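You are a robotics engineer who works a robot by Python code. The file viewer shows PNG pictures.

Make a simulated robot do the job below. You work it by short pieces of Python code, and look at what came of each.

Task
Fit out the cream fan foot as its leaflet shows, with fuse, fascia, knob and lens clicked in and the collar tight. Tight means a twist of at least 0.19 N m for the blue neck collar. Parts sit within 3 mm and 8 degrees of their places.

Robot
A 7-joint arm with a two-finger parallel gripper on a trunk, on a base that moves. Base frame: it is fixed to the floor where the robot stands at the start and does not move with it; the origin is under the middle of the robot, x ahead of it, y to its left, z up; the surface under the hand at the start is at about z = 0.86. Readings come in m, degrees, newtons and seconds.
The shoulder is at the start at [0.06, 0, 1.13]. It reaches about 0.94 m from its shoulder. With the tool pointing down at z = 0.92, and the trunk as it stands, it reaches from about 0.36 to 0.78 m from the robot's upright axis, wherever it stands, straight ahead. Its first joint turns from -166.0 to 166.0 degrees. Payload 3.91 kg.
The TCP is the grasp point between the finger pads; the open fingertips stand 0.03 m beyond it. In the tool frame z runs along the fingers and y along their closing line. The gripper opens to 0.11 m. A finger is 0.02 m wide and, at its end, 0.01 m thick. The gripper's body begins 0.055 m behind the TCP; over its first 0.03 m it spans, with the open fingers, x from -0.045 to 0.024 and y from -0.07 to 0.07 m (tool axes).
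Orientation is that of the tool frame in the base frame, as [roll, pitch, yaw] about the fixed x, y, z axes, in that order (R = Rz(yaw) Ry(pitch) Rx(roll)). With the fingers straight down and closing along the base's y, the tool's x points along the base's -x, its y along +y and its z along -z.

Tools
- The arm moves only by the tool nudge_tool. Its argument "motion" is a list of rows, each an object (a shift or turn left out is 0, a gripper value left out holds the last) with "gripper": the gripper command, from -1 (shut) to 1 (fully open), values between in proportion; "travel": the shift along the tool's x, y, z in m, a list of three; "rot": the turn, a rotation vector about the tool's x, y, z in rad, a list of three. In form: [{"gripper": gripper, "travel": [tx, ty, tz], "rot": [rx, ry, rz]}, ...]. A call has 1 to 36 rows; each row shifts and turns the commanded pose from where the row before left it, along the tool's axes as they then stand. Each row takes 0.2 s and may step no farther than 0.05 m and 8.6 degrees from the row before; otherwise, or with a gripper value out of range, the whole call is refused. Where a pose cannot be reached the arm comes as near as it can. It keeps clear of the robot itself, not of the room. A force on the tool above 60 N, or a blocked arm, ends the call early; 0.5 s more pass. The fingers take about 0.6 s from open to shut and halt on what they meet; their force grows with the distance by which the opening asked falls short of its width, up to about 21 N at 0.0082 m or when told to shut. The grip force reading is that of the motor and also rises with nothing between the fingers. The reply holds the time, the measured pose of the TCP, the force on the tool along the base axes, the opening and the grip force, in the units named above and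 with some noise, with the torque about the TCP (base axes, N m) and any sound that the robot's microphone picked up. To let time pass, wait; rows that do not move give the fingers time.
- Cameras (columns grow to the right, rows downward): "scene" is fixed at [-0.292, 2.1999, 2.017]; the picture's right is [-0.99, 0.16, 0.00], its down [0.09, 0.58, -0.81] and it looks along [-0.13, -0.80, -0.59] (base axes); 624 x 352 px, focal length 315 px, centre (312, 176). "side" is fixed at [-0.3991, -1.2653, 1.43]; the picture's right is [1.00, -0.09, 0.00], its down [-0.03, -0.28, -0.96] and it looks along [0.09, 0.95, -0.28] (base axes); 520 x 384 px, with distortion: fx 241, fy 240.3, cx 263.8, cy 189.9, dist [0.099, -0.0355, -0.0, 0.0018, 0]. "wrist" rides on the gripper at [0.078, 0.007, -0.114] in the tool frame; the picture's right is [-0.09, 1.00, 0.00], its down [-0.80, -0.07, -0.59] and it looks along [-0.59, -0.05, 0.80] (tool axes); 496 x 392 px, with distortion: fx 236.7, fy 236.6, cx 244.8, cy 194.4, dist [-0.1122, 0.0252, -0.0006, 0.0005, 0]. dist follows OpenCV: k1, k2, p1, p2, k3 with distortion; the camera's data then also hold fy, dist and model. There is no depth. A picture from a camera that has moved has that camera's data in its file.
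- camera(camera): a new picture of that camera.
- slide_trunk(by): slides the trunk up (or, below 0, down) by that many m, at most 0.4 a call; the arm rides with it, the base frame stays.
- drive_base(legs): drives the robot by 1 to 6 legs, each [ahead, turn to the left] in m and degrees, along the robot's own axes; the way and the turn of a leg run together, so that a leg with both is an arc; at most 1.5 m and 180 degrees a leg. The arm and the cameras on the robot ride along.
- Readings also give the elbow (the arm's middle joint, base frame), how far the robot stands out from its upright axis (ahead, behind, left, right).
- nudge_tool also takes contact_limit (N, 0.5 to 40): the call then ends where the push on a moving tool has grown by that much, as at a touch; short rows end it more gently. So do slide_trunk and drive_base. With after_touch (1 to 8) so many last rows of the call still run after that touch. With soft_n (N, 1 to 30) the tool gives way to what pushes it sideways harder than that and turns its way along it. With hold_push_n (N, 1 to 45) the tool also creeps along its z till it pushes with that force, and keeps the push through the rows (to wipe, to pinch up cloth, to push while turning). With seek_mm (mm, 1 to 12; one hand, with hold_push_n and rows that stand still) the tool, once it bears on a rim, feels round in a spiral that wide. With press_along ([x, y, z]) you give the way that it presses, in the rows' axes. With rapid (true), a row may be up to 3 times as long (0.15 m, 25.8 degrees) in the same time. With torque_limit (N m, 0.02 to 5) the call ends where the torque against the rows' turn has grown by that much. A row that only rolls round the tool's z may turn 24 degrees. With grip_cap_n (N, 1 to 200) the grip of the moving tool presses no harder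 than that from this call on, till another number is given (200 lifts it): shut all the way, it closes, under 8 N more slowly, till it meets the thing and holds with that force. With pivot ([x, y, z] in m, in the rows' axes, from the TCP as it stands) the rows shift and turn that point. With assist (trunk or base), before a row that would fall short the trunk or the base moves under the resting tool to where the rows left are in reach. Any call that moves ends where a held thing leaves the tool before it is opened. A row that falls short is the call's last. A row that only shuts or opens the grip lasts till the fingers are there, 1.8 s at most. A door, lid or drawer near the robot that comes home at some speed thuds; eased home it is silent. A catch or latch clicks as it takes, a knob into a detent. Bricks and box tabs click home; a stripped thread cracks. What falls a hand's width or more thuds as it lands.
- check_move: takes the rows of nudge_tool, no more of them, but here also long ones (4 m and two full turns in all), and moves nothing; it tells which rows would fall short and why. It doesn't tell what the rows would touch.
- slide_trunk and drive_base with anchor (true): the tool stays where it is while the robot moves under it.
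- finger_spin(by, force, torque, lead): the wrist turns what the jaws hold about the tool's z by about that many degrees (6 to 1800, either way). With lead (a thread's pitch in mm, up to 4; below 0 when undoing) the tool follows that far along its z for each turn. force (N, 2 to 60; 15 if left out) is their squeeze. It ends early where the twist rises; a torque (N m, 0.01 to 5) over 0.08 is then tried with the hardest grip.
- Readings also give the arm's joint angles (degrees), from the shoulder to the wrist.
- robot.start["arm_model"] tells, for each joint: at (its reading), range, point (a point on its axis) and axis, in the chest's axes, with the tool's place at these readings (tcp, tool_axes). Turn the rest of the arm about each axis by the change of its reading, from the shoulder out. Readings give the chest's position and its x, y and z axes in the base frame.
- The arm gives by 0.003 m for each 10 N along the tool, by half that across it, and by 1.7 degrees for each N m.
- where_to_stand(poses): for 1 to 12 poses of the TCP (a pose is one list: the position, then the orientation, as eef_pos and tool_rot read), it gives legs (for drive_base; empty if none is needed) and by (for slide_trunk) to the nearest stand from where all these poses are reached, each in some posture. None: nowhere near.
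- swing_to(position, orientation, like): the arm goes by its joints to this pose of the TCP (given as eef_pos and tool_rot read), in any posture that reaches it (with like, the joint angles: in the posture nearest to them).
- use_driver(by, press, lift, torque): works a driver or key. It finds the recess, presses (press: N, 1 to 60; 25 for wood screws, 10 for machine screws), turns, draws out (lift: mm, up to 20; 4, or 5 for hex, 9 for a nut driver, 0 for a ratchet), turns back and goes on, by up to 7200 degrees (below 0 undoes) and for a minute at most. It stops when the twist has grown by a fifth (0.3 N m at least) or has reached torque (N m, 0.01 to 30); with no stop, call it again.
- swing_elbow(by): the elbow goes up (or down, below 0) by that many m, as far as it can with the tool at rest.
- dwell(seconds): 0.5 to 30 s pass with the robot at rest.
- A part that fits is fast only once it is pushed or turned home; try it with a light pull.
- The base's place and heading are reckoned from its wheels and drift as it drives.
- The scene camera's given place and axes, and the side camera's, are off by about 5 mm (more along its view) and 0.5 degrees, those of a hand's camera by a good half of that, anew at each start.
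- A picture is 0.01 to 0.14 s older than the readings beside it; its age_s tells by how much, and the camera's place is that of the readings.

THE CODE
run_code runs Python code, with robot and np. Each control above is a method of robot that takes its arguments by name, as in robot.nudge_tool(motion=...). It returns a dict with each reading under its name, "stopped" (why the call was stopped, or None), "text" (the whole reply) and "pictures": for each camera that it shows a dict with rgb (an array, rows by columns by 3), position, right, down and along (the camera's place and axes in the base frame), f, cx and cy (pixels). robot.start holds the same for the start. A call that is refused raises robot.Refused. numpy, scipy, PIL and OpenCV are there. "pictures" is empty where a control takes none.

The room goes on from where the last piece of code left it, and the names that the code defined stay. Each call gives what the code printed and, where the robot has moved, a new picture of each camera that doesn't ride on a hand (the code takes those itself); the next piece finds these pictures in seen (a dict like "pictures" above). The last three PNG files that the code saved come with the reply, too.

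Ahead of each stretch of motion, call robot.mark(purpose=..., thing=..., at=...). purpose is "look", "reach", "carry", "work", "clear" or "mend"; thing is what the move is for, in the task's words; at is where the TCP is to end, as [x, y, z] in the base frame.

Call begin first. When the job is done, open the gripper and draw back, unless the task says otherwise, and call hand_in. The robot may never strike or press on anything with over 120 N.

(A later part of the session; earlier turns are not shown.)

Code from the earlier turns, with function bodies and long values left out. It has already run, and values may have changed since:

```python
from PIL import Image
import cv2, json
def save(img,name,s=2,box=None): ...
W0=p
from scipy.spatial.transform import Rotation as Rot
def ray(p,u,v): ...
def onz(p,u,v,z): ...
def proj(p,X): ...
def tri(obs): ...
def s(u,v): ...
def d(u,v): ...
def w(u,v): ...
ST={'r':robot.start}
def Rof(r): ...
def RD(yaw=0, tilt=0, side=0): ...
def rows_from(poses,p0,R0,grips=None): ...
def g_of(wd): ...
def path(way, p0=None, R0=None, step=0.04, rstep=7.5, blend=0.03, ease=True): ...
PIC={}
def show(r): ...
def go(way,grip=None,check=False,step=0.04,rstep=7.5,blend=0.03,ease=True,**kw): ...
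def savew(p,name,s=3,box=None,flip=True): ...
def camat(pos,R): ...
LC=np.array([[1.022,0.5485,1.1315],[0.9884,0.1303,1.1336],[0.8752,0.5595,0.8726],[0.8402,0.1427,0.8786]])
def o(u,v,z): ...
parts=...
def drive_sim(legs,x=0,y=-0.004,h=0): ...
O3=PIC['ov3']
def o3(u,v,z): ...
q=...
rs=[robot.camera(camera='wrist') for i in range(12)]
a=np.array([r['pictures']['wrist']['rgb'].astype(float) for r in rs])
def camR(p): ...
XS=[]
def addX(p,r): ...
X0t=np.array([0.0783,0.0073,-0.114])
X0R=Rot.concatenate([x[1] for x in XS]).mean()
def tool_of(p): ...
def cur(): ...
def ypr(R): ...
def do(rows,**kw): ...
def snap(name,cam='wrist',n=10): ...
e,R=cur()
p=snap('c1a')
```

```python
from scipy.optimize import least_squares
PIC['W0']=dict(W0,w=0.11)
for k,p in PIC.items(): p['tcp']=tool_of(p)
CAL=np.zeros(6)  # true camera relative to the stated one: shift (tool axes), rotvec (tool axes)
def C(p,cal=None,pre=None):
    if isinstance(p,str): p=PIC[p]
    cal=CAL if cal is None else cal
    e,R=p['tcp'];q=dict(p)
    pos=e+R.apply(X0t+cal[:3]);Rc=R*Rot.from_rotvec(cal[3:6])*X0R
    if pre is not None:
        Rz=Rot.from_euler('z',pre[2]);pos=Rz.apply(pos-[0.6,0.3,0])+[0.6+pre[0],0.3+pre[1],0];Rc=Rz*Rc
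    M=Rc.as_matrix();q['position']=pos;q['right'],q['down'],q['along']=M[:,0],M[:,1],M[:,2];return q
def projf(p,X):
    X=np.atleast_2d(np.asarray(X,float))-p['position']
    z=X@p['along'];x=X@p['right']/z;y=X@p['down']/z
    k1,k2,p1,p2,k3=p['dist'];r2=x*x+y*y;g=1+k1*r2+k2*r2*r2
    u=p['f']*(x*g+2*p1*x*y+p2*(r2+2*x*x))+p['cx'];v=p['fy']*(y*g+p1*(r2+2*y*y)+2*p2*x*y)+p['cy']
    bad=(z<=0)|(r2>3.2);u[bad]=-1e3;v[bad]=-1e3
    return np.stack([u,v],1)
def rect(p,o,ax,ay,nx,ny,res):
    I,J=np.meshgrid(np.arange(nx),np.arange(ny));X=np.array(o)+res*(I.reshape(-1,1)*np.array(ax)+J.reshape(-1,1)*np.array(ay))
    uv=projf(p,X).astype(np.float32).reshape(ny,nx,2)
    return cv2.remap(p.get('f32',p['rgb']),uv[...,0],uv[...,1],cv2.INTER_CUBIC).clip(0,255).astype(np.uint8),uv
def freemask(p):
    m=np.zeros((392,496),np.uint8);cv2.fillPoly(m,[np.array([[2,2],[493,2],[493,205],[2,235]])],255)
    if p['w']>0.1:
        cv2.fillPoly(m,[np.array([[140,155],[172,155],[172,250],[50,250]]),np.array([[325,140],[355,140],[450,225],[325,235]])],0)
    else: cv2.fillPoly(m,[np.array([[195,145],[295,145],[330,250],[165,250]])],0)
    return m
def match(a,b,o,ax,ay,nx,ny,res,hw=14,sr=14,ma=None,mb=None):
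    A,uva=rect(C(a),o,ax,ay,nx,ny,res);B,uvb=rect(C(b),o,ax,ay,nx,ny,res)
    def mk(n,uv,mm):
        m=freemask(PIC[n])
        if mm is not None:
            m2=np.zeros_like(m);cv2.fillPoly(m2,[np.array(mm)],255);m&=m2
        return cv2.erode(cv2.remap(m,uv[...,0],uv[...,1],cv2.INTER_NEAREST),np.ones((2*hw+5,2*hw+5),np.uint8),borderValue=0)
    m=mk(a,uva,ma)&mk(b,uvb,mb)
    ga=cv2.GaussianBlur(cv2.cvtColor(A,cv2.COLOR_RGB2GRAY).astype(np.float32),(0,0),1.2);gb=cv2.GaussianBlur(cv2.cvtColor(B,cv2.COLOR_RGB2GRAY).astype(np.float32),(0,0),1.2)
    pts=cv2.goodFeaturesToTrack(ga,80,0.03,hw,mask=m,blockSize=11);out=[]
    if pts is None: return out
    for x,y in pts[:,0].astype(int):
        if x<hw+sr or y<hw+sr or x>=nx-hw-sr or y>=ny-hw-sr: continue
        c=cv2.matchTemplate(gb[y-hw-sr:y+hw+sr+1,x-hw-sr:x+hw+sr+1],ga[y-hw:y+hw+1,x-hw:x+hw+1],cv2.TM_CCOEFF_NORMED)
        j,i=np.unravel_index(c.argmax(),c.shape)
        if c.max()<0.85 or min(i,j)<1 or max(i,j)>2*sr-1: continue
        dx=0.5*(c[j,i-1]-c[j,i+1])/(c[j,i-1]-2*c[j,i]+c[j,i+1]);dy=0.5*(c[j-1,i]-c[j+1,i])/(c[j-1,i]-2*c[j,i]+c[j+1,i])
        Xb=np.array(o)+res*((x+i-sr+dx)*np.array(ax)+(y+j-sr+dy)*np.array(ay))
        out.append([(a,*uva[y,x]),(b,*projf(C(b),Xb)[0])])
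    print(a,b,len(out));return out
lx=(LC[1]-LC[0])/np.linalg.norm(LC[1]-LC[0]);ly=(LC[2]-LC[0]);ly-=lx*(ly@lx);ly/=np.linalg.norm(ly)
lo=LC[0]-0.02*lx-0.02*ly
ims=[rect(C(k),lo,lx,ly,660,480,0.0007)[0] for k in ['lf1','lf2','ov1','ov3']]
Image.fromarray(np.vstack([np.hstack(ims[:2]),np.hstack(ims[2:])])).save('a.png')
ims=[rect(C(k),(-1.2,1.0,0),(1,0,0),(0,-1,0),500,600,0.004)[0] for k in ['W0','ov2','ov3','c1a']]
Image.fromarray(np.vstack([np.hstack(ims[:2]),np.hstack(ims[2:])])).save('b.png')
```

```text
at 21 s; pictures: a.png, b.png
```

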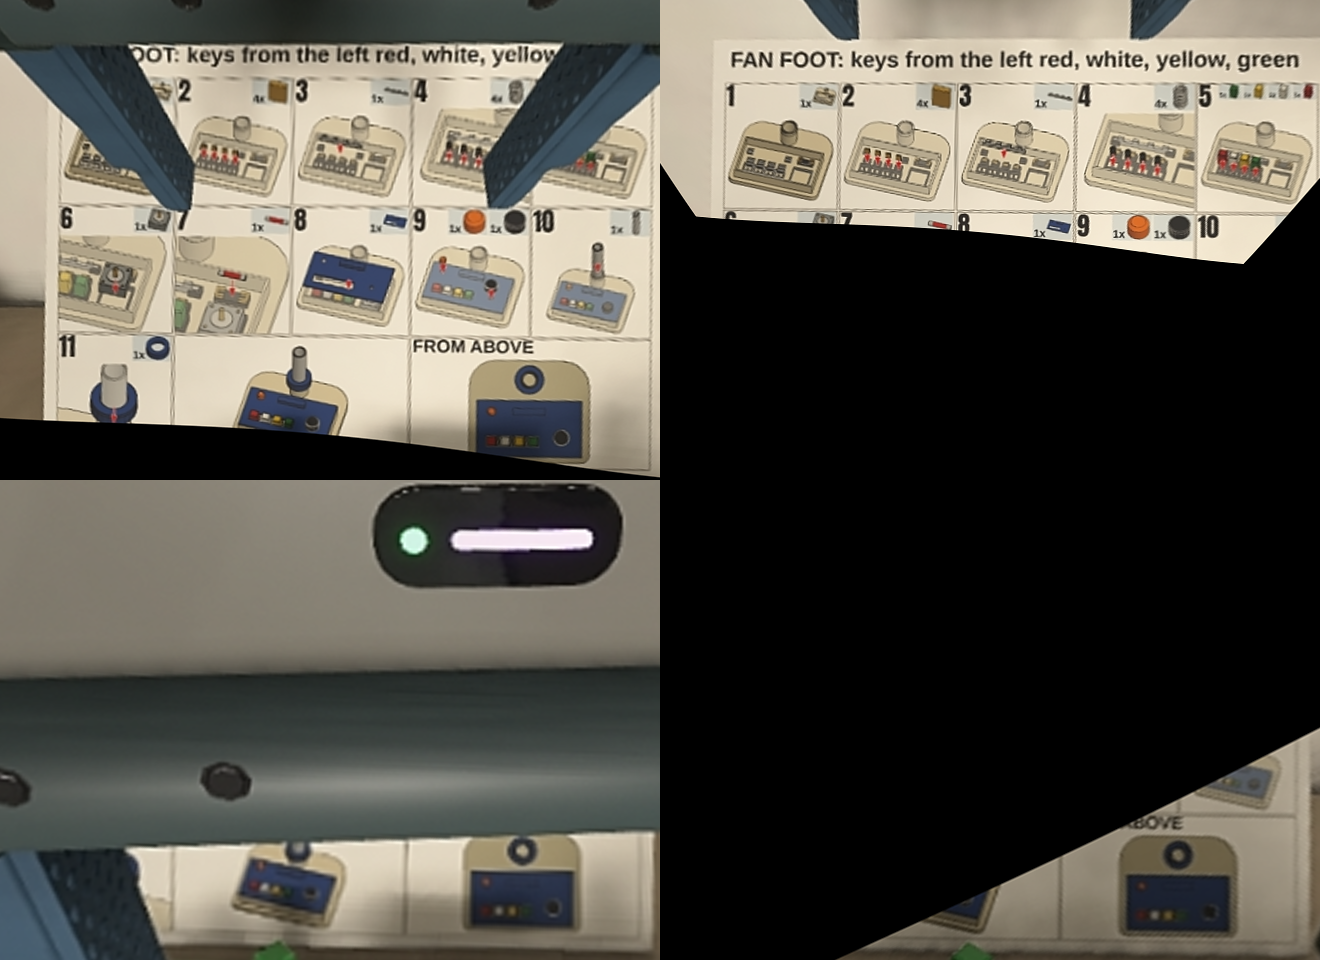

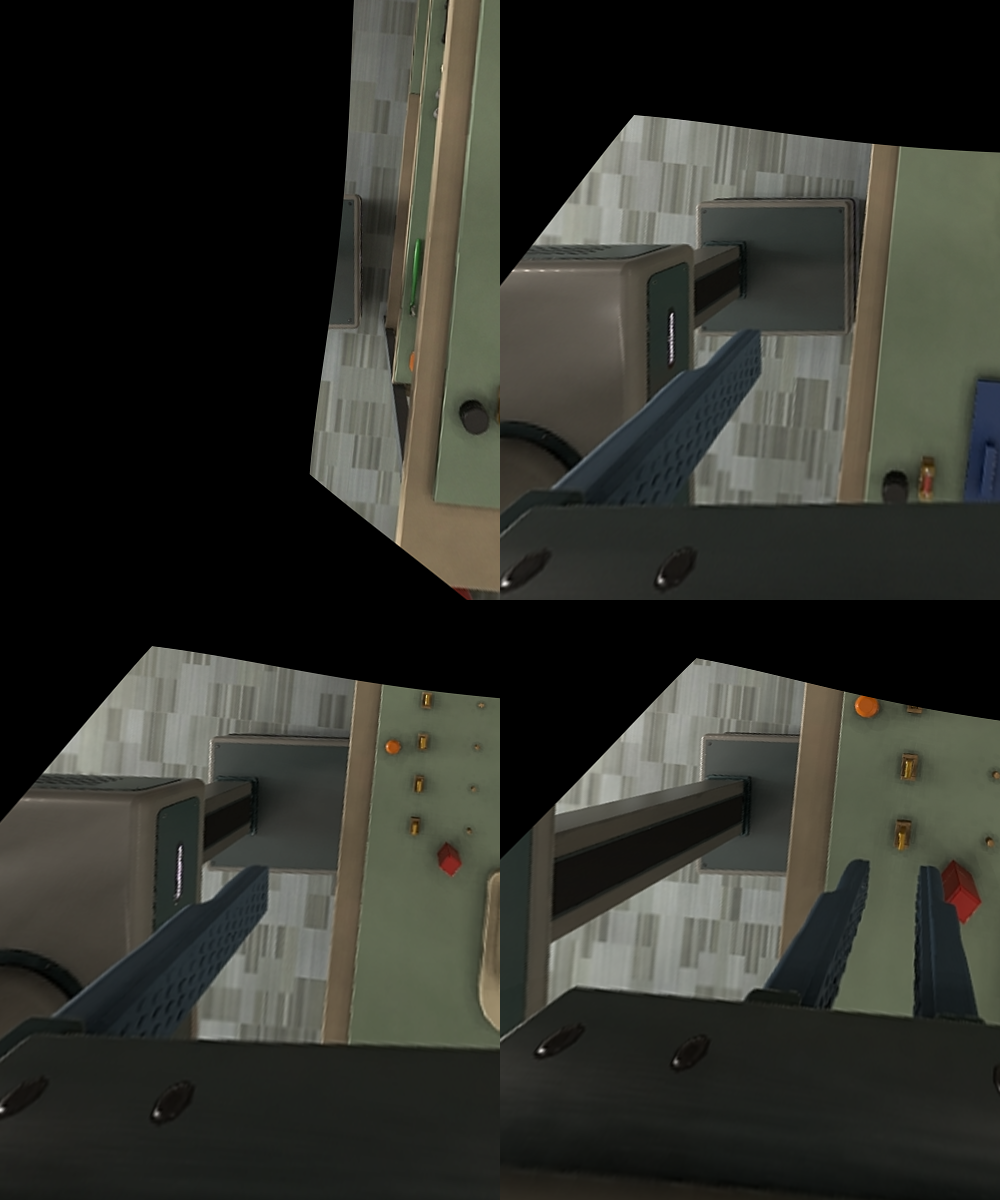

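```python
TR_leaf=[];TR_floor=[]
for a,b in [('lf1','lf2'),('lf1','ov1'),('lf1','ov3'),('ov1','ov3')]:
    TR_leaf+=match(a,b,lo-0.03*lx-0.03*ly,lx,ly,760,580,0.0007,hw=14,sr=18)
fo=((-1.2,1.0,0),(1,0,0),(0,-1,0),500,600,0.004)
mW=[[0,0],[496,0],[496,62],[260,52],[260,0],[125,0],[140,50],[40,85],[0,85]]
m2=[[0,0],[212,0],[212,52],[85,72],[85,108],[0,120]];m2b=[[165,168],[218,163],[222,235],[150,240]]
m3=[[0,0],[182,0],[186,55],[85,72],[85,108],[0,120]];m3b=[[165,168],[203,163],[214,235],[150,240]]
m4=[[0,0],[112,0],[128,58],[55,78],[70,115],[0,160]];m4b=[[105,187],[165,178],[180,235],[70,240]]
for a,b,ma,mb in [('W0','ov2',mW,m2b),('W0','ov2',mW,m2),('ov3','c1a',m3,m4),('ov3','c1a',m3b,m4b),('ov2','ov3',m2,m3),('W0','ov3',mW,m3)]:
    TR_floor+=match(a,b,*fo,hw=10,sr=8,ma=ma,mb=mb)
from PIL import ImageDraw
def crops(items,name,hw=10,s=14,cols=6,gain=1.0,gam=1.0):
    # items: (label, pic, u, v); crop centred on the rounded pixel; red ticks mark the given point
    tiles=[]
    for lab,k,u,v in items:
        p=PIC[k];n=2*hw*s
        M=np.array([[1/s,0,u-hw],[0,1/s,v-hw]])
        im=cv2.warpAffine(p.get('f32',p['rgb']).astype(np.float32),M,(n,n),flags=cv2.INTER_CUBIC|cv2.WARP_INVERSE_MAP)
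        im=Image.fromarray((255*(im.clip(0,255)*gain/255).clip(0,1)**gam).astype(np.uint8));dr=ImageDraw.Draw(im);c=n//2
        for a,b in [((c-22,c),(c-7,c)),((c+7,c),(c+22,c)),((c,c-22),(c,c-7)),((c,c+7),(c,c+22))]: dr.line([a,b],fill=(255,0,255))
        dr.text((3,3),f'{lab} {k} {u:.1f},{v:.1f}',fill=(0,255,255));dr.rectangle([0,0,n-1,n-1],outline=(0,0,0));tiles.append(im)
    n=tiles[0].width;rows=(len(tiles)+cols-1)//cols;out=Image.new('RGB',(n*cols,n*rows))
    for i,t in enumerate(tiles): out.paste(t,((i%cols)*n,(i//cols)*n))
    out.save(name)
def q35(u,v): return (u/3.5-0.5,v/3.5-0.5)
MAN={
 'rimA':{'ov1':q35(701,236),'ov2':q35(1257,279),'ov3':(313.0,208.5)},   # outer top corner, -x -y
 'rimB':{'ov1':q35(992,223),'ov3':(319.7,157.6),'c1a':q35(1297,670)},   # -x +y
 'rimC':{'ov1':q35(965,639),'ov3':q35(1516,545)},  # +x +y
 'rimD':{'ov1':q35(757,646),'ov2':q35(1700,303),'ov3':q35(1436,716)},  # +x -y
 'peg1':{'ov1':q35(1131,80),'ov3':q35(1030,422),'c1a':q35(1122,436)},
 'peg2':{'ov1':q35(1263,86),'ov3':q35(1040,308),'c1a':q35(1138,217),'W0':(401.4,179.2)},
 'peg3':{'ov1':q35(1390,90),'ov3':q35(1049,181),'W0':(424.8,179.2)},
 'peg4':{'ov1':q35(1513,96),'ov3':q35(1060,33),'W0':(447.8,179.8)},
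 'fhole':{'ov1':q35(216,312),'ov2':q35(1172,686),'W0':(178.3,207.1)},
 'fcor':{'ov1':q35(232,124),'ov2':q35(1063,625),'W0':(194.3,177.7)},
 'shaft':{'ov1':(134.2,159.8),'ov2':q35(1457,575)},
 'lens':{'W0':(447.8,131.8),'ov3':q35(797,211),'c1a':q35(643,41)},
 'redc':{'ov1':q35(1081,52),'ov3':q35(989,531),'c1a':q35(1055,643)},
}
def showman(keys,name,**kw): crops([(k,n,*uv) for k in keys for n,uv in MAN[k].items()],name,**kw)
showman(['rimA','rimB','rimC','rimD','fhole','fcor'],'a.png',gam=0.8)
showman(['peg1','peg2','peg3','peg4','shaft','lens','redc'],'b.png',gam=0.8)
```

```text
Traceback (most recent call last):
  File "code17", line 3, in <module>
    TR_leaf+=match(a,b,lo-0.03*lx-0.03*ly,lx,ly,760,580,0.0007,hw=14,sr=18)
             ~~~~~^^^^^^^^^^^^^^^^^^^^^^^^^^^^^^^^^^^^^^^^^^^^^^^^^^^^^^^^^
  File "code16", line 37, in match
    m=mk(a,uva,ma)&mk(b,uvb,mb)
      ~~^^^^^^^^^^
  File "code16", line 33, in mk
    m=freemask(PIC[n])
  File "code16", line 26, in freemask
    if p['w']>0.1:
       ~^^^^^
KeyError: 'w'
at 21 s; pictures: none, as the robot has not moved
```

```python
for k,p in PIC.items(): p.setdefault('w',0.11)
TR_leaf=[];TR_floor=[]
for a,b in [('lf1','lf2'),('lf1','ov1'),('lf1','ov3'),('ov1','ov3')]:
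    TR_leaf+=match(a,b,lo-0.03*lx-0.03*ly,lx,ly,760,580,0.0007,hw=14,sr=18)
fo=((-1.2,1.0,0),(1,0,0),(0,-1,0),500,600,0.004)
mW=[[0,0],[496,0],[496,62],[260,52],[260,0],[125,0],[140,50],[40,85],[0,85]]
m2=[[0,0],[212,0],[212,52],[85,72],[85,108],[0,120]];m2b=[[165,168],[218,163],[222,235],[150,240]]
m3=[[0,0],[182,0],[186,55],[85,72],[85,108],[0,120]];m3b=[[165,168],[203,163],[214,235],[150,240]]
m4=[[0,0],[112,0],[128,58],[55,78],[70,115],[0,160]];m4b=[[105,187],[165,178],[180,235],[70,240]]
for a,b,ma,mb in [('W0','ov2',mW,m2b),('W0','ov2',mW,m2),('ov3','c1a',m3,m4),('ov3','c1a',m3b,m4b),('ov2','ov3',m2,m3),('W0','ov3',mW,m3)]:
    TR_floor+=match(a,b,*fo,hw=10,sr=8,ma=ma,mb=mb)
from PIL import ImageDraw
def crops(items,name,hw=10,s=14,cols=6,gain=1.0,gam=1.0):
    tiles=[]
    for lab,k,u,v in items:
        p=PIC[k];n=2*hw*s
        M=np.array([[1/s,0,u-hw],[0,1/s,v-hw]])
        im=cv2.warpAffine(p.get('f32',p['rgb']).astype(np.float32),M,(n,n),flags=cv2.INTER_CUBIC|cv2.WARP_INVERSE_MAP)
        im=Image.fromarray((255*(im.clip(0,255)*gain/255).clip(0,1)**gam).astype(np.uint8));dr=ImageDraw.Draw(im);c=n//2
        for a,b in [((c-22,c),(c-7,c)),((c+7,c),(c+22,c)),((c,c-22),(c,c-7)),((c,c+7),(c,c+22))]: dr.line([a,b],fill=(255,0,255))
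        dr.text((3,3),f'{lab} {k} {u:.1f},{v:.1f}',fill=(0,255,255));dr.rectangle([0,0,n-1,n-1],outline=(0,0,0));tiles.append(im)
    n=tiles[0].width;rows=(len(tiles)+cols-1)//cols;out=Image.new('RGB',(n*cols,n*rows))
    for i,t in enumerate(tiles): out.paste(t,((i%cols)*n,(i//cols)*n))
    out.save(name)
def q35(u,v): return (u/3.5-0.5,v/3.5-0.5)
MAN={
 'rimA':{'ov1':q35(701,236),'ov2':q35(1257,279),'ov3':(313.0,208.5)},
 'rimB':{'ov1':q35(992,223),'ov3':(319.7,157.6),'c1a':q35(1297,670)},
 'rimC':{'ov1':q35(965,639),'ov3':q35(1516,545)},
 'rimD':{'ov1':q35(757,646),'ov2':q35(1700,303),'ov3':q35(1436,716)},
 'peg1':{'ov1':q35(1131,80),'ov3':q35(1030,422),'c1a':q35(1122,436)},
 'peg2':{'ov1':q35(1263,86),'ov3':q35(1040,308),'c1a':q35(1138,217),'W0':(401.4,179.2)},
 'peg3':{'ov1':q35(1390,90),'ov3':q35(1049,181),'W0':(424.8,179.2)},
 'peg4':{'ov1':q35(1513,96),'ov3':q35(1060,33),'W0':(447.8,179.8)},
 'fhole':{'ov1':q35(216,312),'ov2':q35(1172,686),'W0':(178.3,207.1)},
 'fcor':{'ov1':q35(232,124),'ov2':q35(1063,625),'W0':(194.3,177.7)},
 'shaft':{'ov1':(134.2,159.8),'ov2':q35(1457,575)},
 'lens':{'W0':(447.8,131.8),'ov3':q35(797,211),'c1a':q35(643,41)},
 'redc':{'ov1':q35(1081,52),'ov3':q35(989,531),'c1a':q35(1055,643)},
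}
def showman(keys,name,**kw): crops([(k,n,*uv) for k in keys for n,uv in MAN[k].items()],name,**kw)
showman(['rimA','rimB','rimC','rimD','fhole','fcor'],'a.png',gam=0.8)
showman(['peg1','peg2','peg3','peg4','shaft','lens','redc'],'b.png',gam=0.8)
```

```text
lf1 lf2 35
lf1 ov1 6
lf1 ov3 6
ov1 ov3 7
ov3 c1a 11
ov2 ov3 2
at 21 s; pictures: a.png, b.png
```

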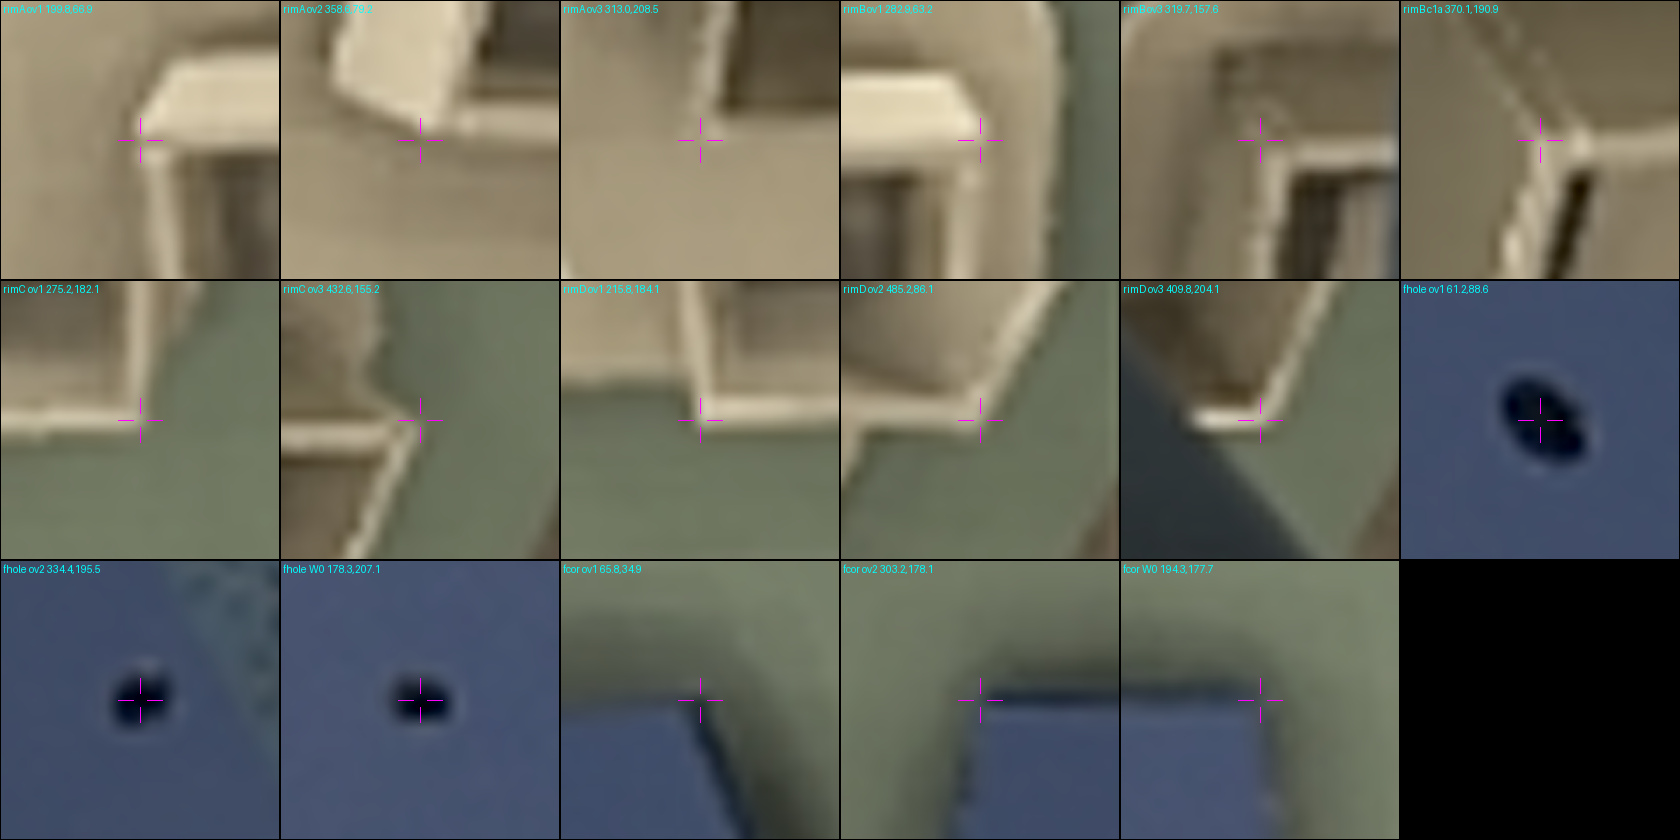

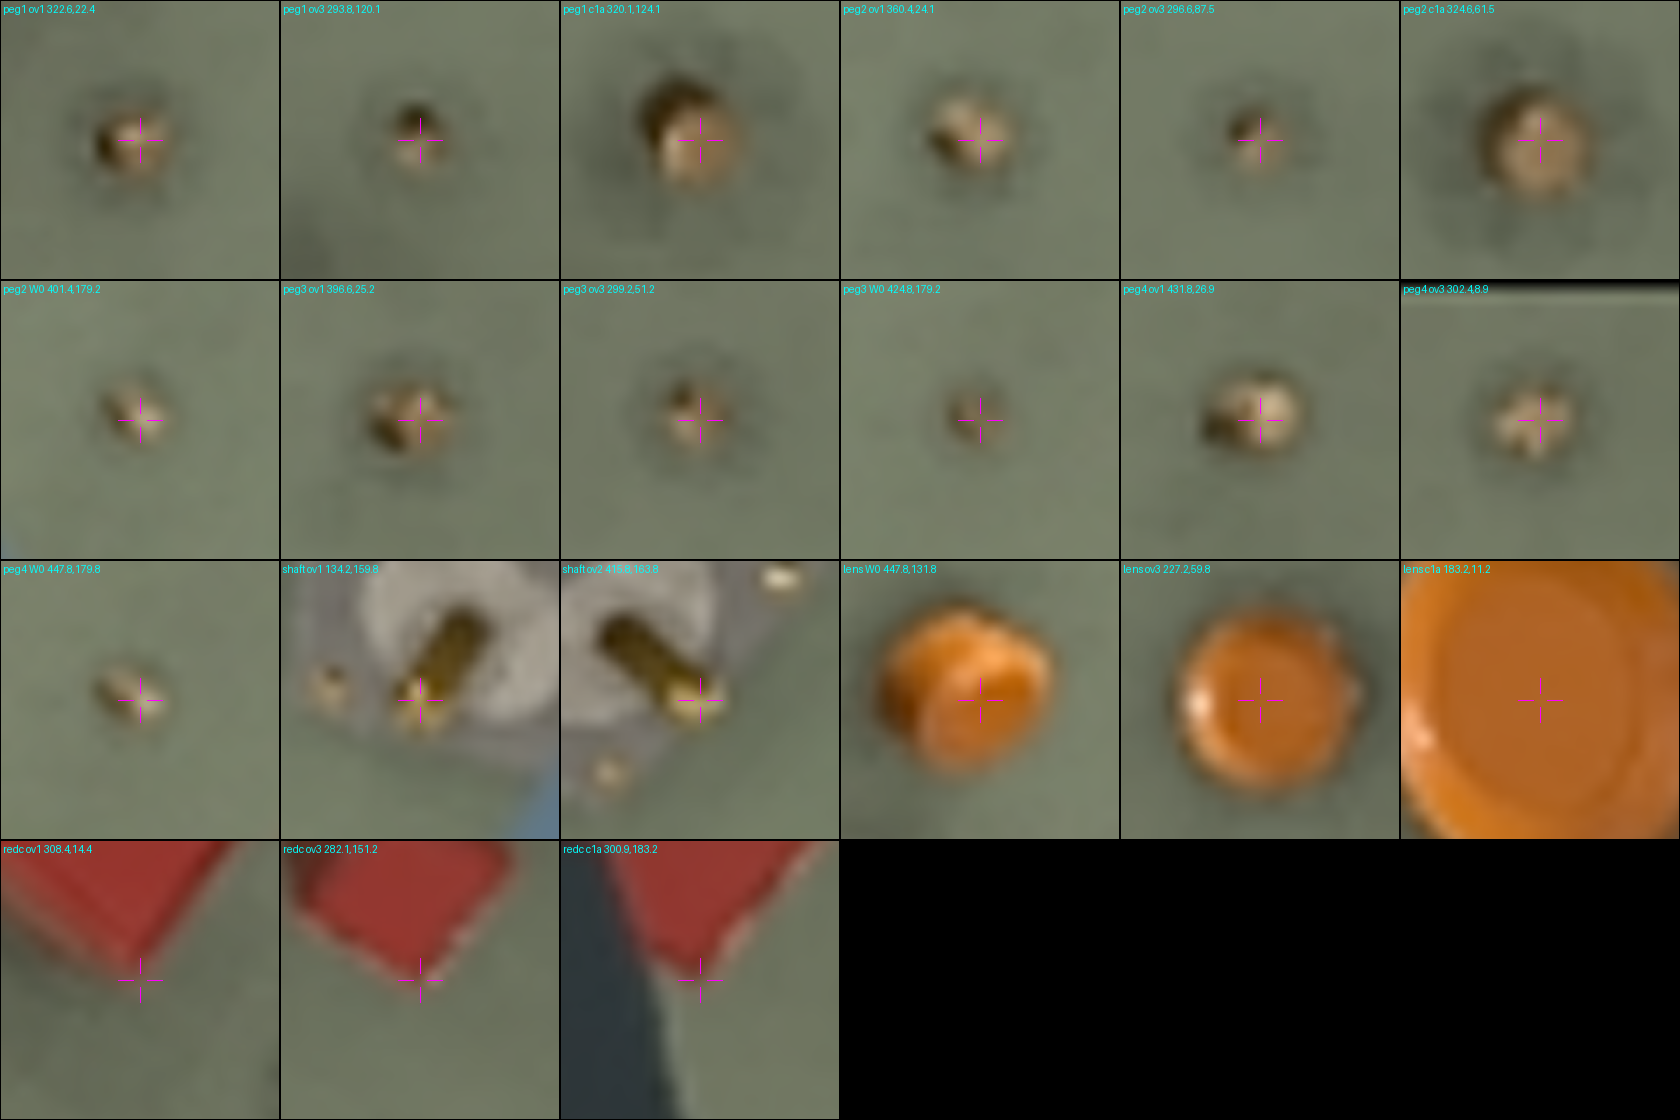

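```python
def adj(k,n,dx,dy): u,v=MAN[k][n];MAN[k][n]=(u+dx/14,v+dy/14)
del MAN['redc']['ov1']
adj('rimA','ov1',-3,-5);adj('rimA','ov2',5,-3);adj('rimA','ov3',-10,-5);adj('rimB','ov1',3,-3);adj('rimB','ov3',7,2);adj('rimB','c1a',-8,-3)
adj('rimC','ov1',7,7);adj('rimC','ov3',5,0);adj('rimD','ov1',-4,8);adj('rimD','ov2',2,8);adj('rimD','ov3',8,8)
adj('fhole','ov1',3,0);adj('fcor','ov1',-14,3);adj('fcor','ov2',0,10);adj('fcor','W0',2,4)
adj('peg1','ov1',5,3);adj('peg1','ov3',2,10);adj('peg1','c1a',2,3);adj('peg2','ov3',2,6);adj('peg2','c1a',3,8);adj('peg4','ov1',5,-4);adj('shaft','ov1',2,6);adj('lens','ov3',3,5);adj('lens','W0',5,5)
PRE={'W0','ov1','ov2','lf1','lf2'}
FING=[(0.11,0.01,-1,159.5,160.2),(0.11,-0.01,-1,167.7,183.9),(0.11,0.01,1,331.5,145.8),(0.11,-0.01,1,328.4,171.8),(0.0238,0.01,-1,223.7,154.1),(0.0238,0.01,1,264.3,150.5)]
PREV=np.zeros(3)
def CC(k): return C(k,CAL,PREV if k in PRE else None)
def toolcam(cal):
    p=dict(W0);p['tcp']=(np.zeros(3),Rot.identity());return C(p,cal)
def raysf(p,uv):
    K=np.array([[p['f'],0,p['cx']],[0,p['fy'],p['cy']],[0,0,1]],float)
    n=cv2.undistortPointsIter(np.array(uv,float).reshape(-1,1,2),K,np.array(p['dist'],float),None,None,(3,100,1e-9))[:,0]
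    return np.c_[n,np.ones(len(n))]
def BA(tracks,floor=[],sp=0.0002,sr=0.0003,verbose=True,fing=True,names=None):
    # unknown: cal(6), pre(3), finger (dx,dz,gap,halfwidth), per picture pose (6)
    T=[(t,False) for t in tracks]+[(t,True) for t in floor]
    keys=sorted({o[0] for t,_ in T for o in t});ki={k:i for i,k in enumerate(keys)}
    ti=np.array([i for i,(t,_) in enumerate(T) for o in t]);ci=np.array([ki[o[0]] for t,_ in T for o in t])
    N=raysf(W0,[o[1:3] for t,_ in T for o in t]);sg=np.array([o[3] if len(o)>3 else 0.4 for t,_ in T for o in t]);isf=np.array([f for _,f in T])
    def cams(x):
        P=[];M=[]
        for i,k in enumerate(keys):
            q=C(k,x[:6],x[6:9] if k in PRE else None);dd=x[13+6*i:19+6*i]
            P.append(q['position']+dd[:3]);M.append(Rot.from_rotvec(dd[3:]).as_matrix()@np.stack([q['right'],q['down'],q['along']],1))
        return np.array(P),np.array(M)
    def pts(P,M):
        D=np.einsum('nij,nj->ni',M[ci],N);D/=np.linalg.norm(D,axis=1)[:,None];Q=np.eye(3)-D[:,:,None]*D[:,None,:];wt=1/sg**2
        for it in range(2):
            A=np.zeros((len(T),3,3));b=np.zeros((len(T),3));np.add.at(A,ti,Q*wt[:,None,None]);np.add.at(b,ti,np.einsum('nij,nj->ni',Q,P[ci])*wt[:,None])
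            A[isf,2,2]+=1e5;X=np.linalg.solve(A,b[...,None])[...,0];wt=1/(sg**2*np.sum((X[ti]-P[ci])**2,1))
        return X
    def rp(x):
        P,M=cams(x);X=pts(P,M);c=np.einsum('nji,nj->ni',M[ci],X[ti]-P[ci]);return (c[:,:2]/c[:,2:]-N[:,:2])*236.7,X
    def res(x):
        e,X=rp(x);e=e/sg[:,None];n=np.linalg.norm(e,axis=1,keepdims=True);e=e/(1+(n/2.5)**2)**0.25
        tc=toolcam(x[:6]);f=[projf(tc,[x[9]+np.sign(fx)*(0.01+x[12]),s_*(w_+x[11])/2,0.03+x[10]])[0]-[u,v] for w_,fx,s_,u,v in FING]
        pp=x[13:].reshape(-1,6)
        return np.concatenate([e.ravel(),np.ravel(f)/(0.4 if fing else 100),x[:3]/0.003,x[3:6]/0.006,x[6:9]/0.05,[x[9]/0.0003,x[10]/0.002,x[11]/0.005,x[12]/0.001],(pp[:,:3]/sp).ravel(),(pp[:,3:]/sr).ravel()])
    x0=np.zeros(13+6*len(keys));x0[:6]=CAL;x0[6:9]=PREV
    s_=least_squares(res,x0,x_scale=0.001);x=s_.x;cov=np.linalg.inv(s_.jac.T@s_.jac);e,X=rp(x)
    if verbose:
        print('cal mm',x[:3]*1e3,'+-',np.sqrt(np.diag(cov))[:3]*1e3,'deg',np.degrees(x[3:6]),'+-',np.degrees(np.sqrt(np.diag(cov))[3:6]))
        print('pre',x[6:9],'finger',x[9:13]*1e3,'rms',np.sqrt((e**2).mean()),'cost',s_.cost,len(e))
        for i,k in enumerate(keys): print('  ',k,(x[13+6*i:16+6*i]*1e3).round(2),np.degrees(x[16+6*i:19+6*i]).round(2),'rms',np.sqrt((e[ci==i]**2).mean()).round(2),(ci==i).sum())
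        if names:
            for i,n in enumerate(names): print(n,X[i],np.abs(e[ti==i]).max().round(2))
    return x,X,keys
def mantr(): return [[(n,*uv) for n,uv in MAN[k].items()] for k in MAN]
x,X,keys=BA(mantr()+TR_leaf,TR_floor,names=list(MAN))
x2,X,keys=BA(mantr()+TR_leaf,TR_floor,fing=False)
```

```text
cal mm [-0.2921 -0.682   8.3378] +- [0.4383 0.1991 0.7331] deg [-0.248   0.034   0.3986] +- [0.0491 0.0641 0.0534]
pre [-0.0044  0.0032  0.0031] finger [ 0.2132  2.6472  2.715  -0.2652] rms 0.3752662402789898 cost 93.26632466011931 171
   W0 [-0.21  0.12 -0.02] [0.01 0.01 0.01] rms 0.24 6
   c1a [-0.02  0.23  0.09] [ 0.01  0.03 -0.  ] rms 0.34 16
   lf1 [ 0.06 -0.61 -0.03] [-0.01  0.   -0.02] rms 0.11 47
   lf2 [0.   0.57 0.11] [ 0.01 -0.    0.02] rms 0.07 35
   ov1 [-0.12  0.04 -0.04] [ 0.  0. -0.] rms 0.41 24
   ov2 [ 0.27 -0.11  0.12] [-0.01 -0.02 -0.  ] rms 0.43 7
   ov3 [ 0.02 -0.23 -0.21] [-0.01 -0.01  0.  ] rms 0.66 36
rimA [0.5559 0.2323 0.901 ] 0.77
rimB [0.5648 0.3384 0.904 ] 0.71
rimC [0.7614 0.3211 0.9034] 0.19
rimD [0.7502 0.2149 0.9045] 0.82
peg1 [0.5282 0.3952 0.8731] 0.16
peg2 [0.5338 0.4449 0.8716] 0.31
peg3 [0.5387 0.4949 0.8711] 0.31
peg4 [0.5439 0.5452 0.8717] 0.32
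fhole [0.5565 0.0117 0.8745] 0.33
fcor [0.4921 0.0585 0.8758] 0.88
shaft [0.6791 0.0921 0.9064] 0.28
lens [0.4386 0.4963 0.8794] 0.48
redc [0.5023 0.3617 0.9089] 0.11
cal mm [0.7555 2.5957 9.9848] +- [0.6184 0.6296 0.915 ] deg [-0.0773 -0.0493  0.402 ] +- [0.0617 0.0739 0.0572]
pre [-0.0021  0.0014  0.0013] finger [0.0003 0.0081 0.0132 0.0011] rms 0.3424645270154104 cost 73.46004864094243 171
   W0 [-0.09  0.08  0.02] [0.   0.   0.01] rms 0.16 6
   c1a [-0.18  0.19  0.05] [ 0.01  0.03 -0.  ] rms 0.33 16
   lf1 [ 0.03 -0.59 -0.02] [-0.01  0.   -0.02] rms 0.1 47
   lf2 [0.01 0.55 0.07] [ 0.01 -0.    0.02] rms 0.06 35
   ov1 [ 0.02 -0.05 -0.04] [-0.  0. -0.] rms 0.35 24
   ov2 [ 0.04  0.02 -0.01] [ 0. -0. -0.] rms 0.2 7
   ov3 [ 0.18 -0.19 -0.05] [-0.01 -0.03  0.  ] rms 0.63 36
at 21 s; pictures: none, as the robot has not moved
```

```python
x,X,keys=BA(mantr()+TR_leaf,TR_floor,sp=0.0007,sr=0.001,names=list(MAN))
CAL=x[:6].copy();PREV=x[6:9].copy()
def P_(k,X): return projf(CC(k),X)[0]
it=[]
for nm,Xc in [('c1',(0.4635,0.4025,0.876)),('c2',(0.468,0.4525,0.876)),('c3',(0.473,0.502,0.876))]:
    for k in ['W0','ov3','c1a']: it.append((nm,k,*P_(k,Xc)))
crops(it[:6],'a.png',hw=18,s=16,cols=3,gam=0.75)
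print(it)
```

```text
cal mm [-0.545  -0.7202  6.4238] +- [0.5124 0.3207 1.0989] deg [-0.1603  0.0042  0.2682] +- [0.0924 0.0935 0.0903]
pre [-0.0039  0.0041  0.0027] finger [ 0.0709  0.3848  2.5274 -0.2942] rms 0.3392293454102935 cost 60.263239218052725 171
   W0 [-0.63  0.26  0.09] [0.02 0.02 0.02] rms 0.11 6
   c1a [-0.06  0.62  0.27] [-0.01  0.06  0.  ] rms 0.3 16
   lf1 [ 0.49 -0.74 -0.23] [-0.    0.   -0.03] rms 0.08 47
   lf2 [-0.02  0.84  0.47] [ 0.01 -0.01  0.02] rms 0.03 35
   ov1 [-1.01  0.31 -0.16] [ 0.    0.03 -0.  ] rms 0.36 24
   ov2 [ 1.18 -0.67  0.14] [-0.03 -0.06 -0.01] rms 0.24 7
   ov3 [ 0.06 -0.62 -0.57] [ 0.01 -0.02 -0.  ] rms 0.63 36
rimA [0.5557 0.2332 0.9046] 0.43
rimB [0.5643 0.339  0.9066] 0.51
rimC [0.76   0.3221 0.9063] 0.1
rimD [0.7494 0.216  0.9074] 0.54
peg1 [0.5277 0.3956 0.8759] 0.29
peg2 [0.533  0.445  0.8745] 0.18
peg3 [0.5378 0.4947 0.8743] 0.2
peg4 [0.5428 0.5447 0.8747] 0.27
fhole [0.5567 0.0133 0.878 ] 0.18
fcor [0.4925 0.0598 0.8792] 0.67
shaft [0.6766 0.0956 0.913 ] 0.12
lens [0.4381 0.4961 0.8823] 0.36
redc [0.5024 0.3607 0.9094] 0.06
[('c1', 'W0', np.float64(390.3134209241622), np.float64(146.96912052901143)), ('c1', 'ov3', np.float64(253.70266001550192), np.float64(121.38805308400325)), ('c1', 'c1a', np.float64(245.59145568700905), np.float64(129.176681822414)), ('c2', 'W0', np.float64(416.8196801521444), np.float64(147.6107583869305)), ('c2', 'ov3', np.float64(252.96155278321817), np.float64(88.73924844727405)), ('c2', 'c1a', np.float64(239.26392508309846), np.float64(66.93105907511858)), ('c3', 'W0', np.float64(441.8765405439616), np.float64(148.55503836318235)), ('c3', 'ov3', np.float64(252.47549629286755), np.float64(51.8823184748002)), ('c3', 'c1a', np.float64(231.99313050313268), np.float64(-11.795780384556622))]
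at 21 s; pictures: a.png
```

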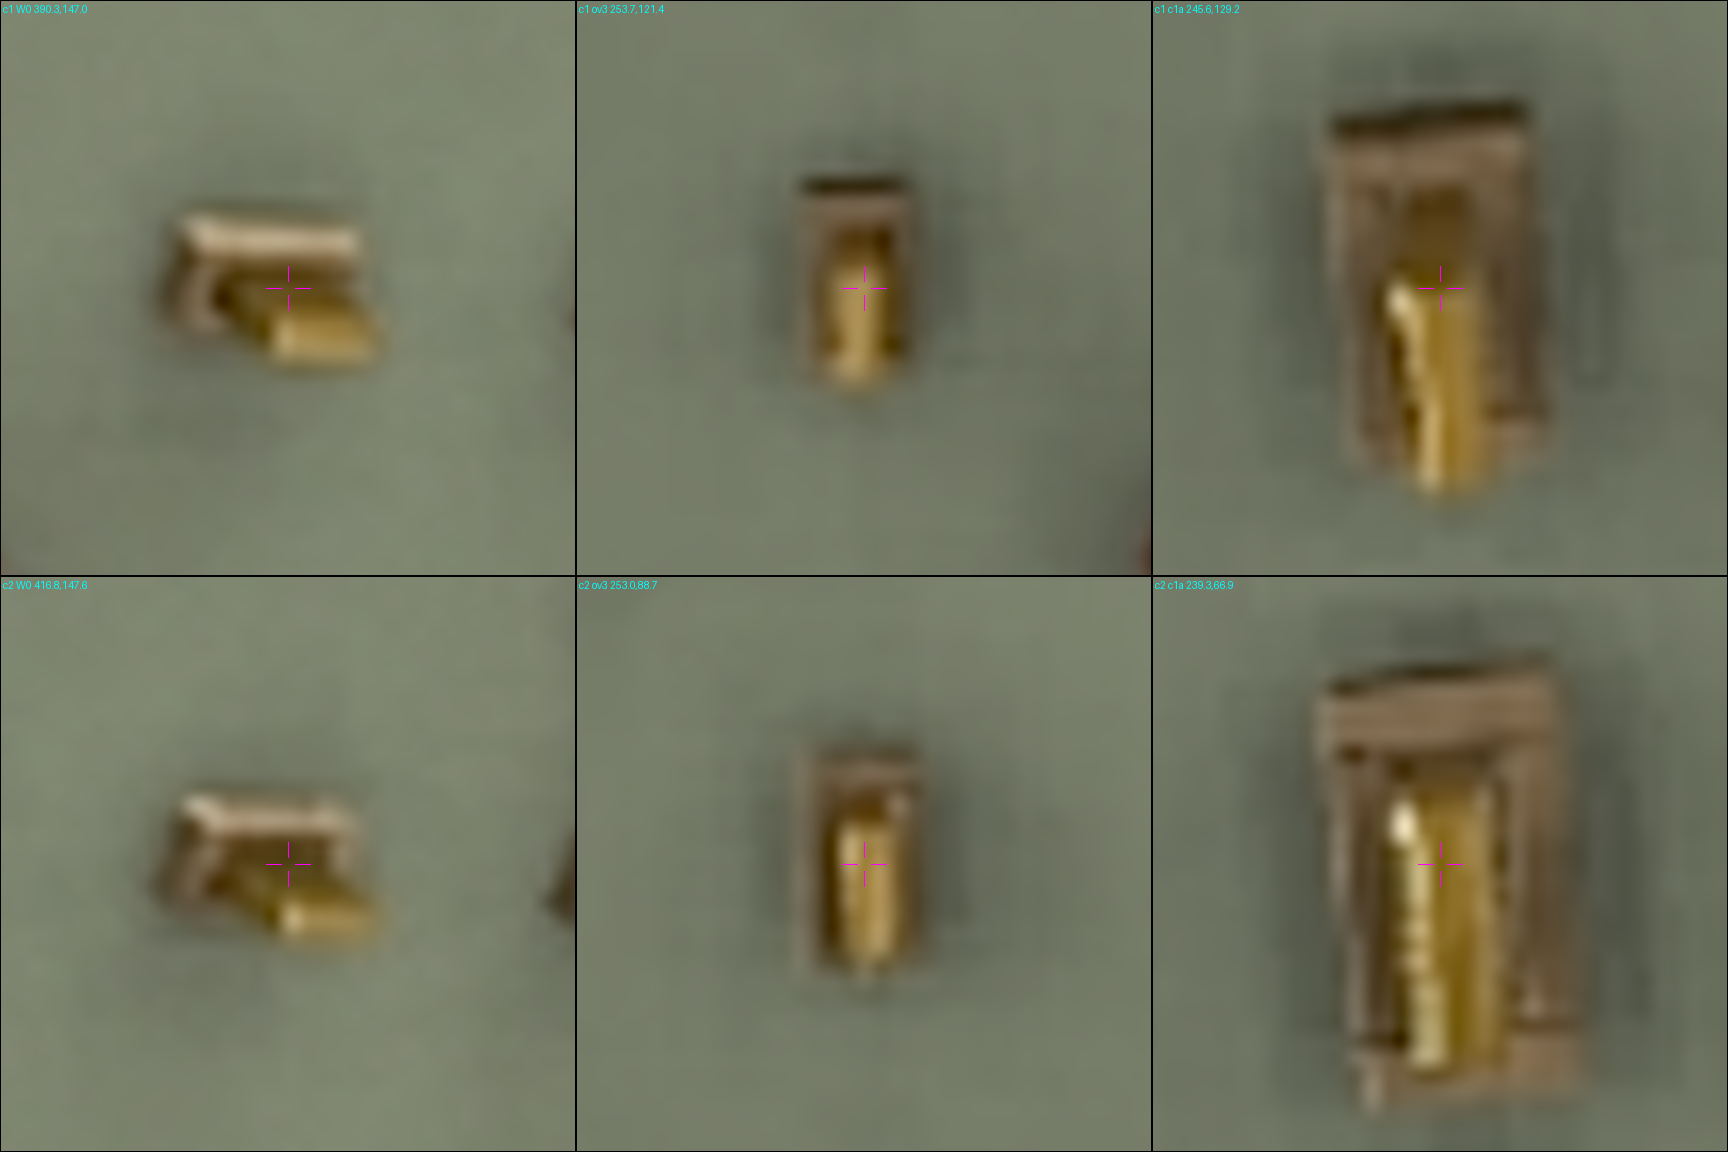

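```python
def T3(obs):
    return tri([(CC(k),u,v) for k,u,v in obs])
print('c1 top',T3([('W0',390.3+37/16,147+50/16),('ov3',253.7-8/16,121.4+37/16),('c1a',245.6+5/16,129.2+100/16)]))
print('c2 top',T3([('W0',416.8+42/16,147.6+56/16),('ov3',253+3/16,88.7+30/16),('c1a',239.3+8/16,66.9+70/16)]))
print('h1 top',T3([('W0',390.3-18/16,147-3/16),('ov3',253.7-7/16,121.4+0/16),('c1a',245.6-1/16,129.2+10/16)]))
print('h2 top',T3([('W0',416.8-18/16,147.6-3/16),('ov3',253-2/16,88.7+5/16),('c1a',239.3+14/16,66.9+26/16)]))
def view(k,box,name,s=None,gam=1.0,gain=1.0,segs=None,pts=None,grid=10,ret=False):
    p=PIC[k];u0,v0,u1,v1=box;s=s or min(1800/(u1-u0),1400/(v1-v0));W,H=int((u1-u0)*s),int((v1-v0)*s)
    M=np.array([[1/s,0,u0],[0,1/s,v0]])
    im=cv2.warpAffine(p.get('f32',p['rgb']).astype(np.float32),M,(W,H),flags=cv2.INTER_CUBIC|cv2.WARP_INVERSE_MAP)
    im=Image.fromarray((255*(im.clip(0,255)*gain/255).clip(0,1)**gam).astype(np.uint8));dr=ImageDraw.Draw(im)
    if grid:
        for u in range(int(np.ceil(u0/grid))*grid,int(u1),grid): dr.line([((u-u0)*s,0),((u-u0)*s,8)],fill=(0,255,255));dr.text(((u-u0)*s+2,8),str(u),fill=(0,255,255))
        for v in range(int(np.ceil(v0/grid))*grid,int(v1),grid): dr.line([(0,(v-v0)*s),(8,(v-v0)*s)],fill=(0,255,255));dr.text((10,(v-v0)*s-4),str(v),fill=(0,255,255))
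    cam=CC(k)
    for sg in segs or []:
        col=(255,0,255)
        if isinstance(sg,tuple): sg,col=sg
        uv=(projf(cam,sg)-[u0,v0])*s
        if np.abs(uv).max()<8000: dr.line([tuple(a) for a in uv],fill=col)
    for X in (pts if pts is not None else []):
        a,b=(projf(cam,X)[0]-[u0,v0])*s;dr.line([(a-5,b),(a+5,b)],fill=(0,255,255));dr.line([(a,b-5),(a,b+5)],fill=(0,255,255))
    dr.text((W-150,H-14),f'{k} s={s:.2f} o={u0:.0f},{v0:.0f}',fill=(255,255,0))
    if ret: return im
    im.save(name)
view('c1a',(400,175,496,240),'a.png',s=18,gam=0.55)
view('ov2',(400,0,496,75),'b.png',s=18,gam=0.55)
view('ov1',(210,105,285,180),'c.png',s=18,gam=0.55)
```

```text
c1 top (array([0.4633, 0.4016, 0.8866]), [0.0009, 0.0013, 0.0005])
c2 top (array([0.4685, 0.4513, 0.8868]), [0.0008, 0.001, 0.0005])
h1 top (array([0.4633, 0.4015, 0.8745]), [0.0006, 0.0007, 0.0002])
h2 top (array([0.4682, 0.4514, 0.8744]), [0.0001, 0.0005, 0.0004])
at 21 s; pictures: a.png, b.png, c.png
```

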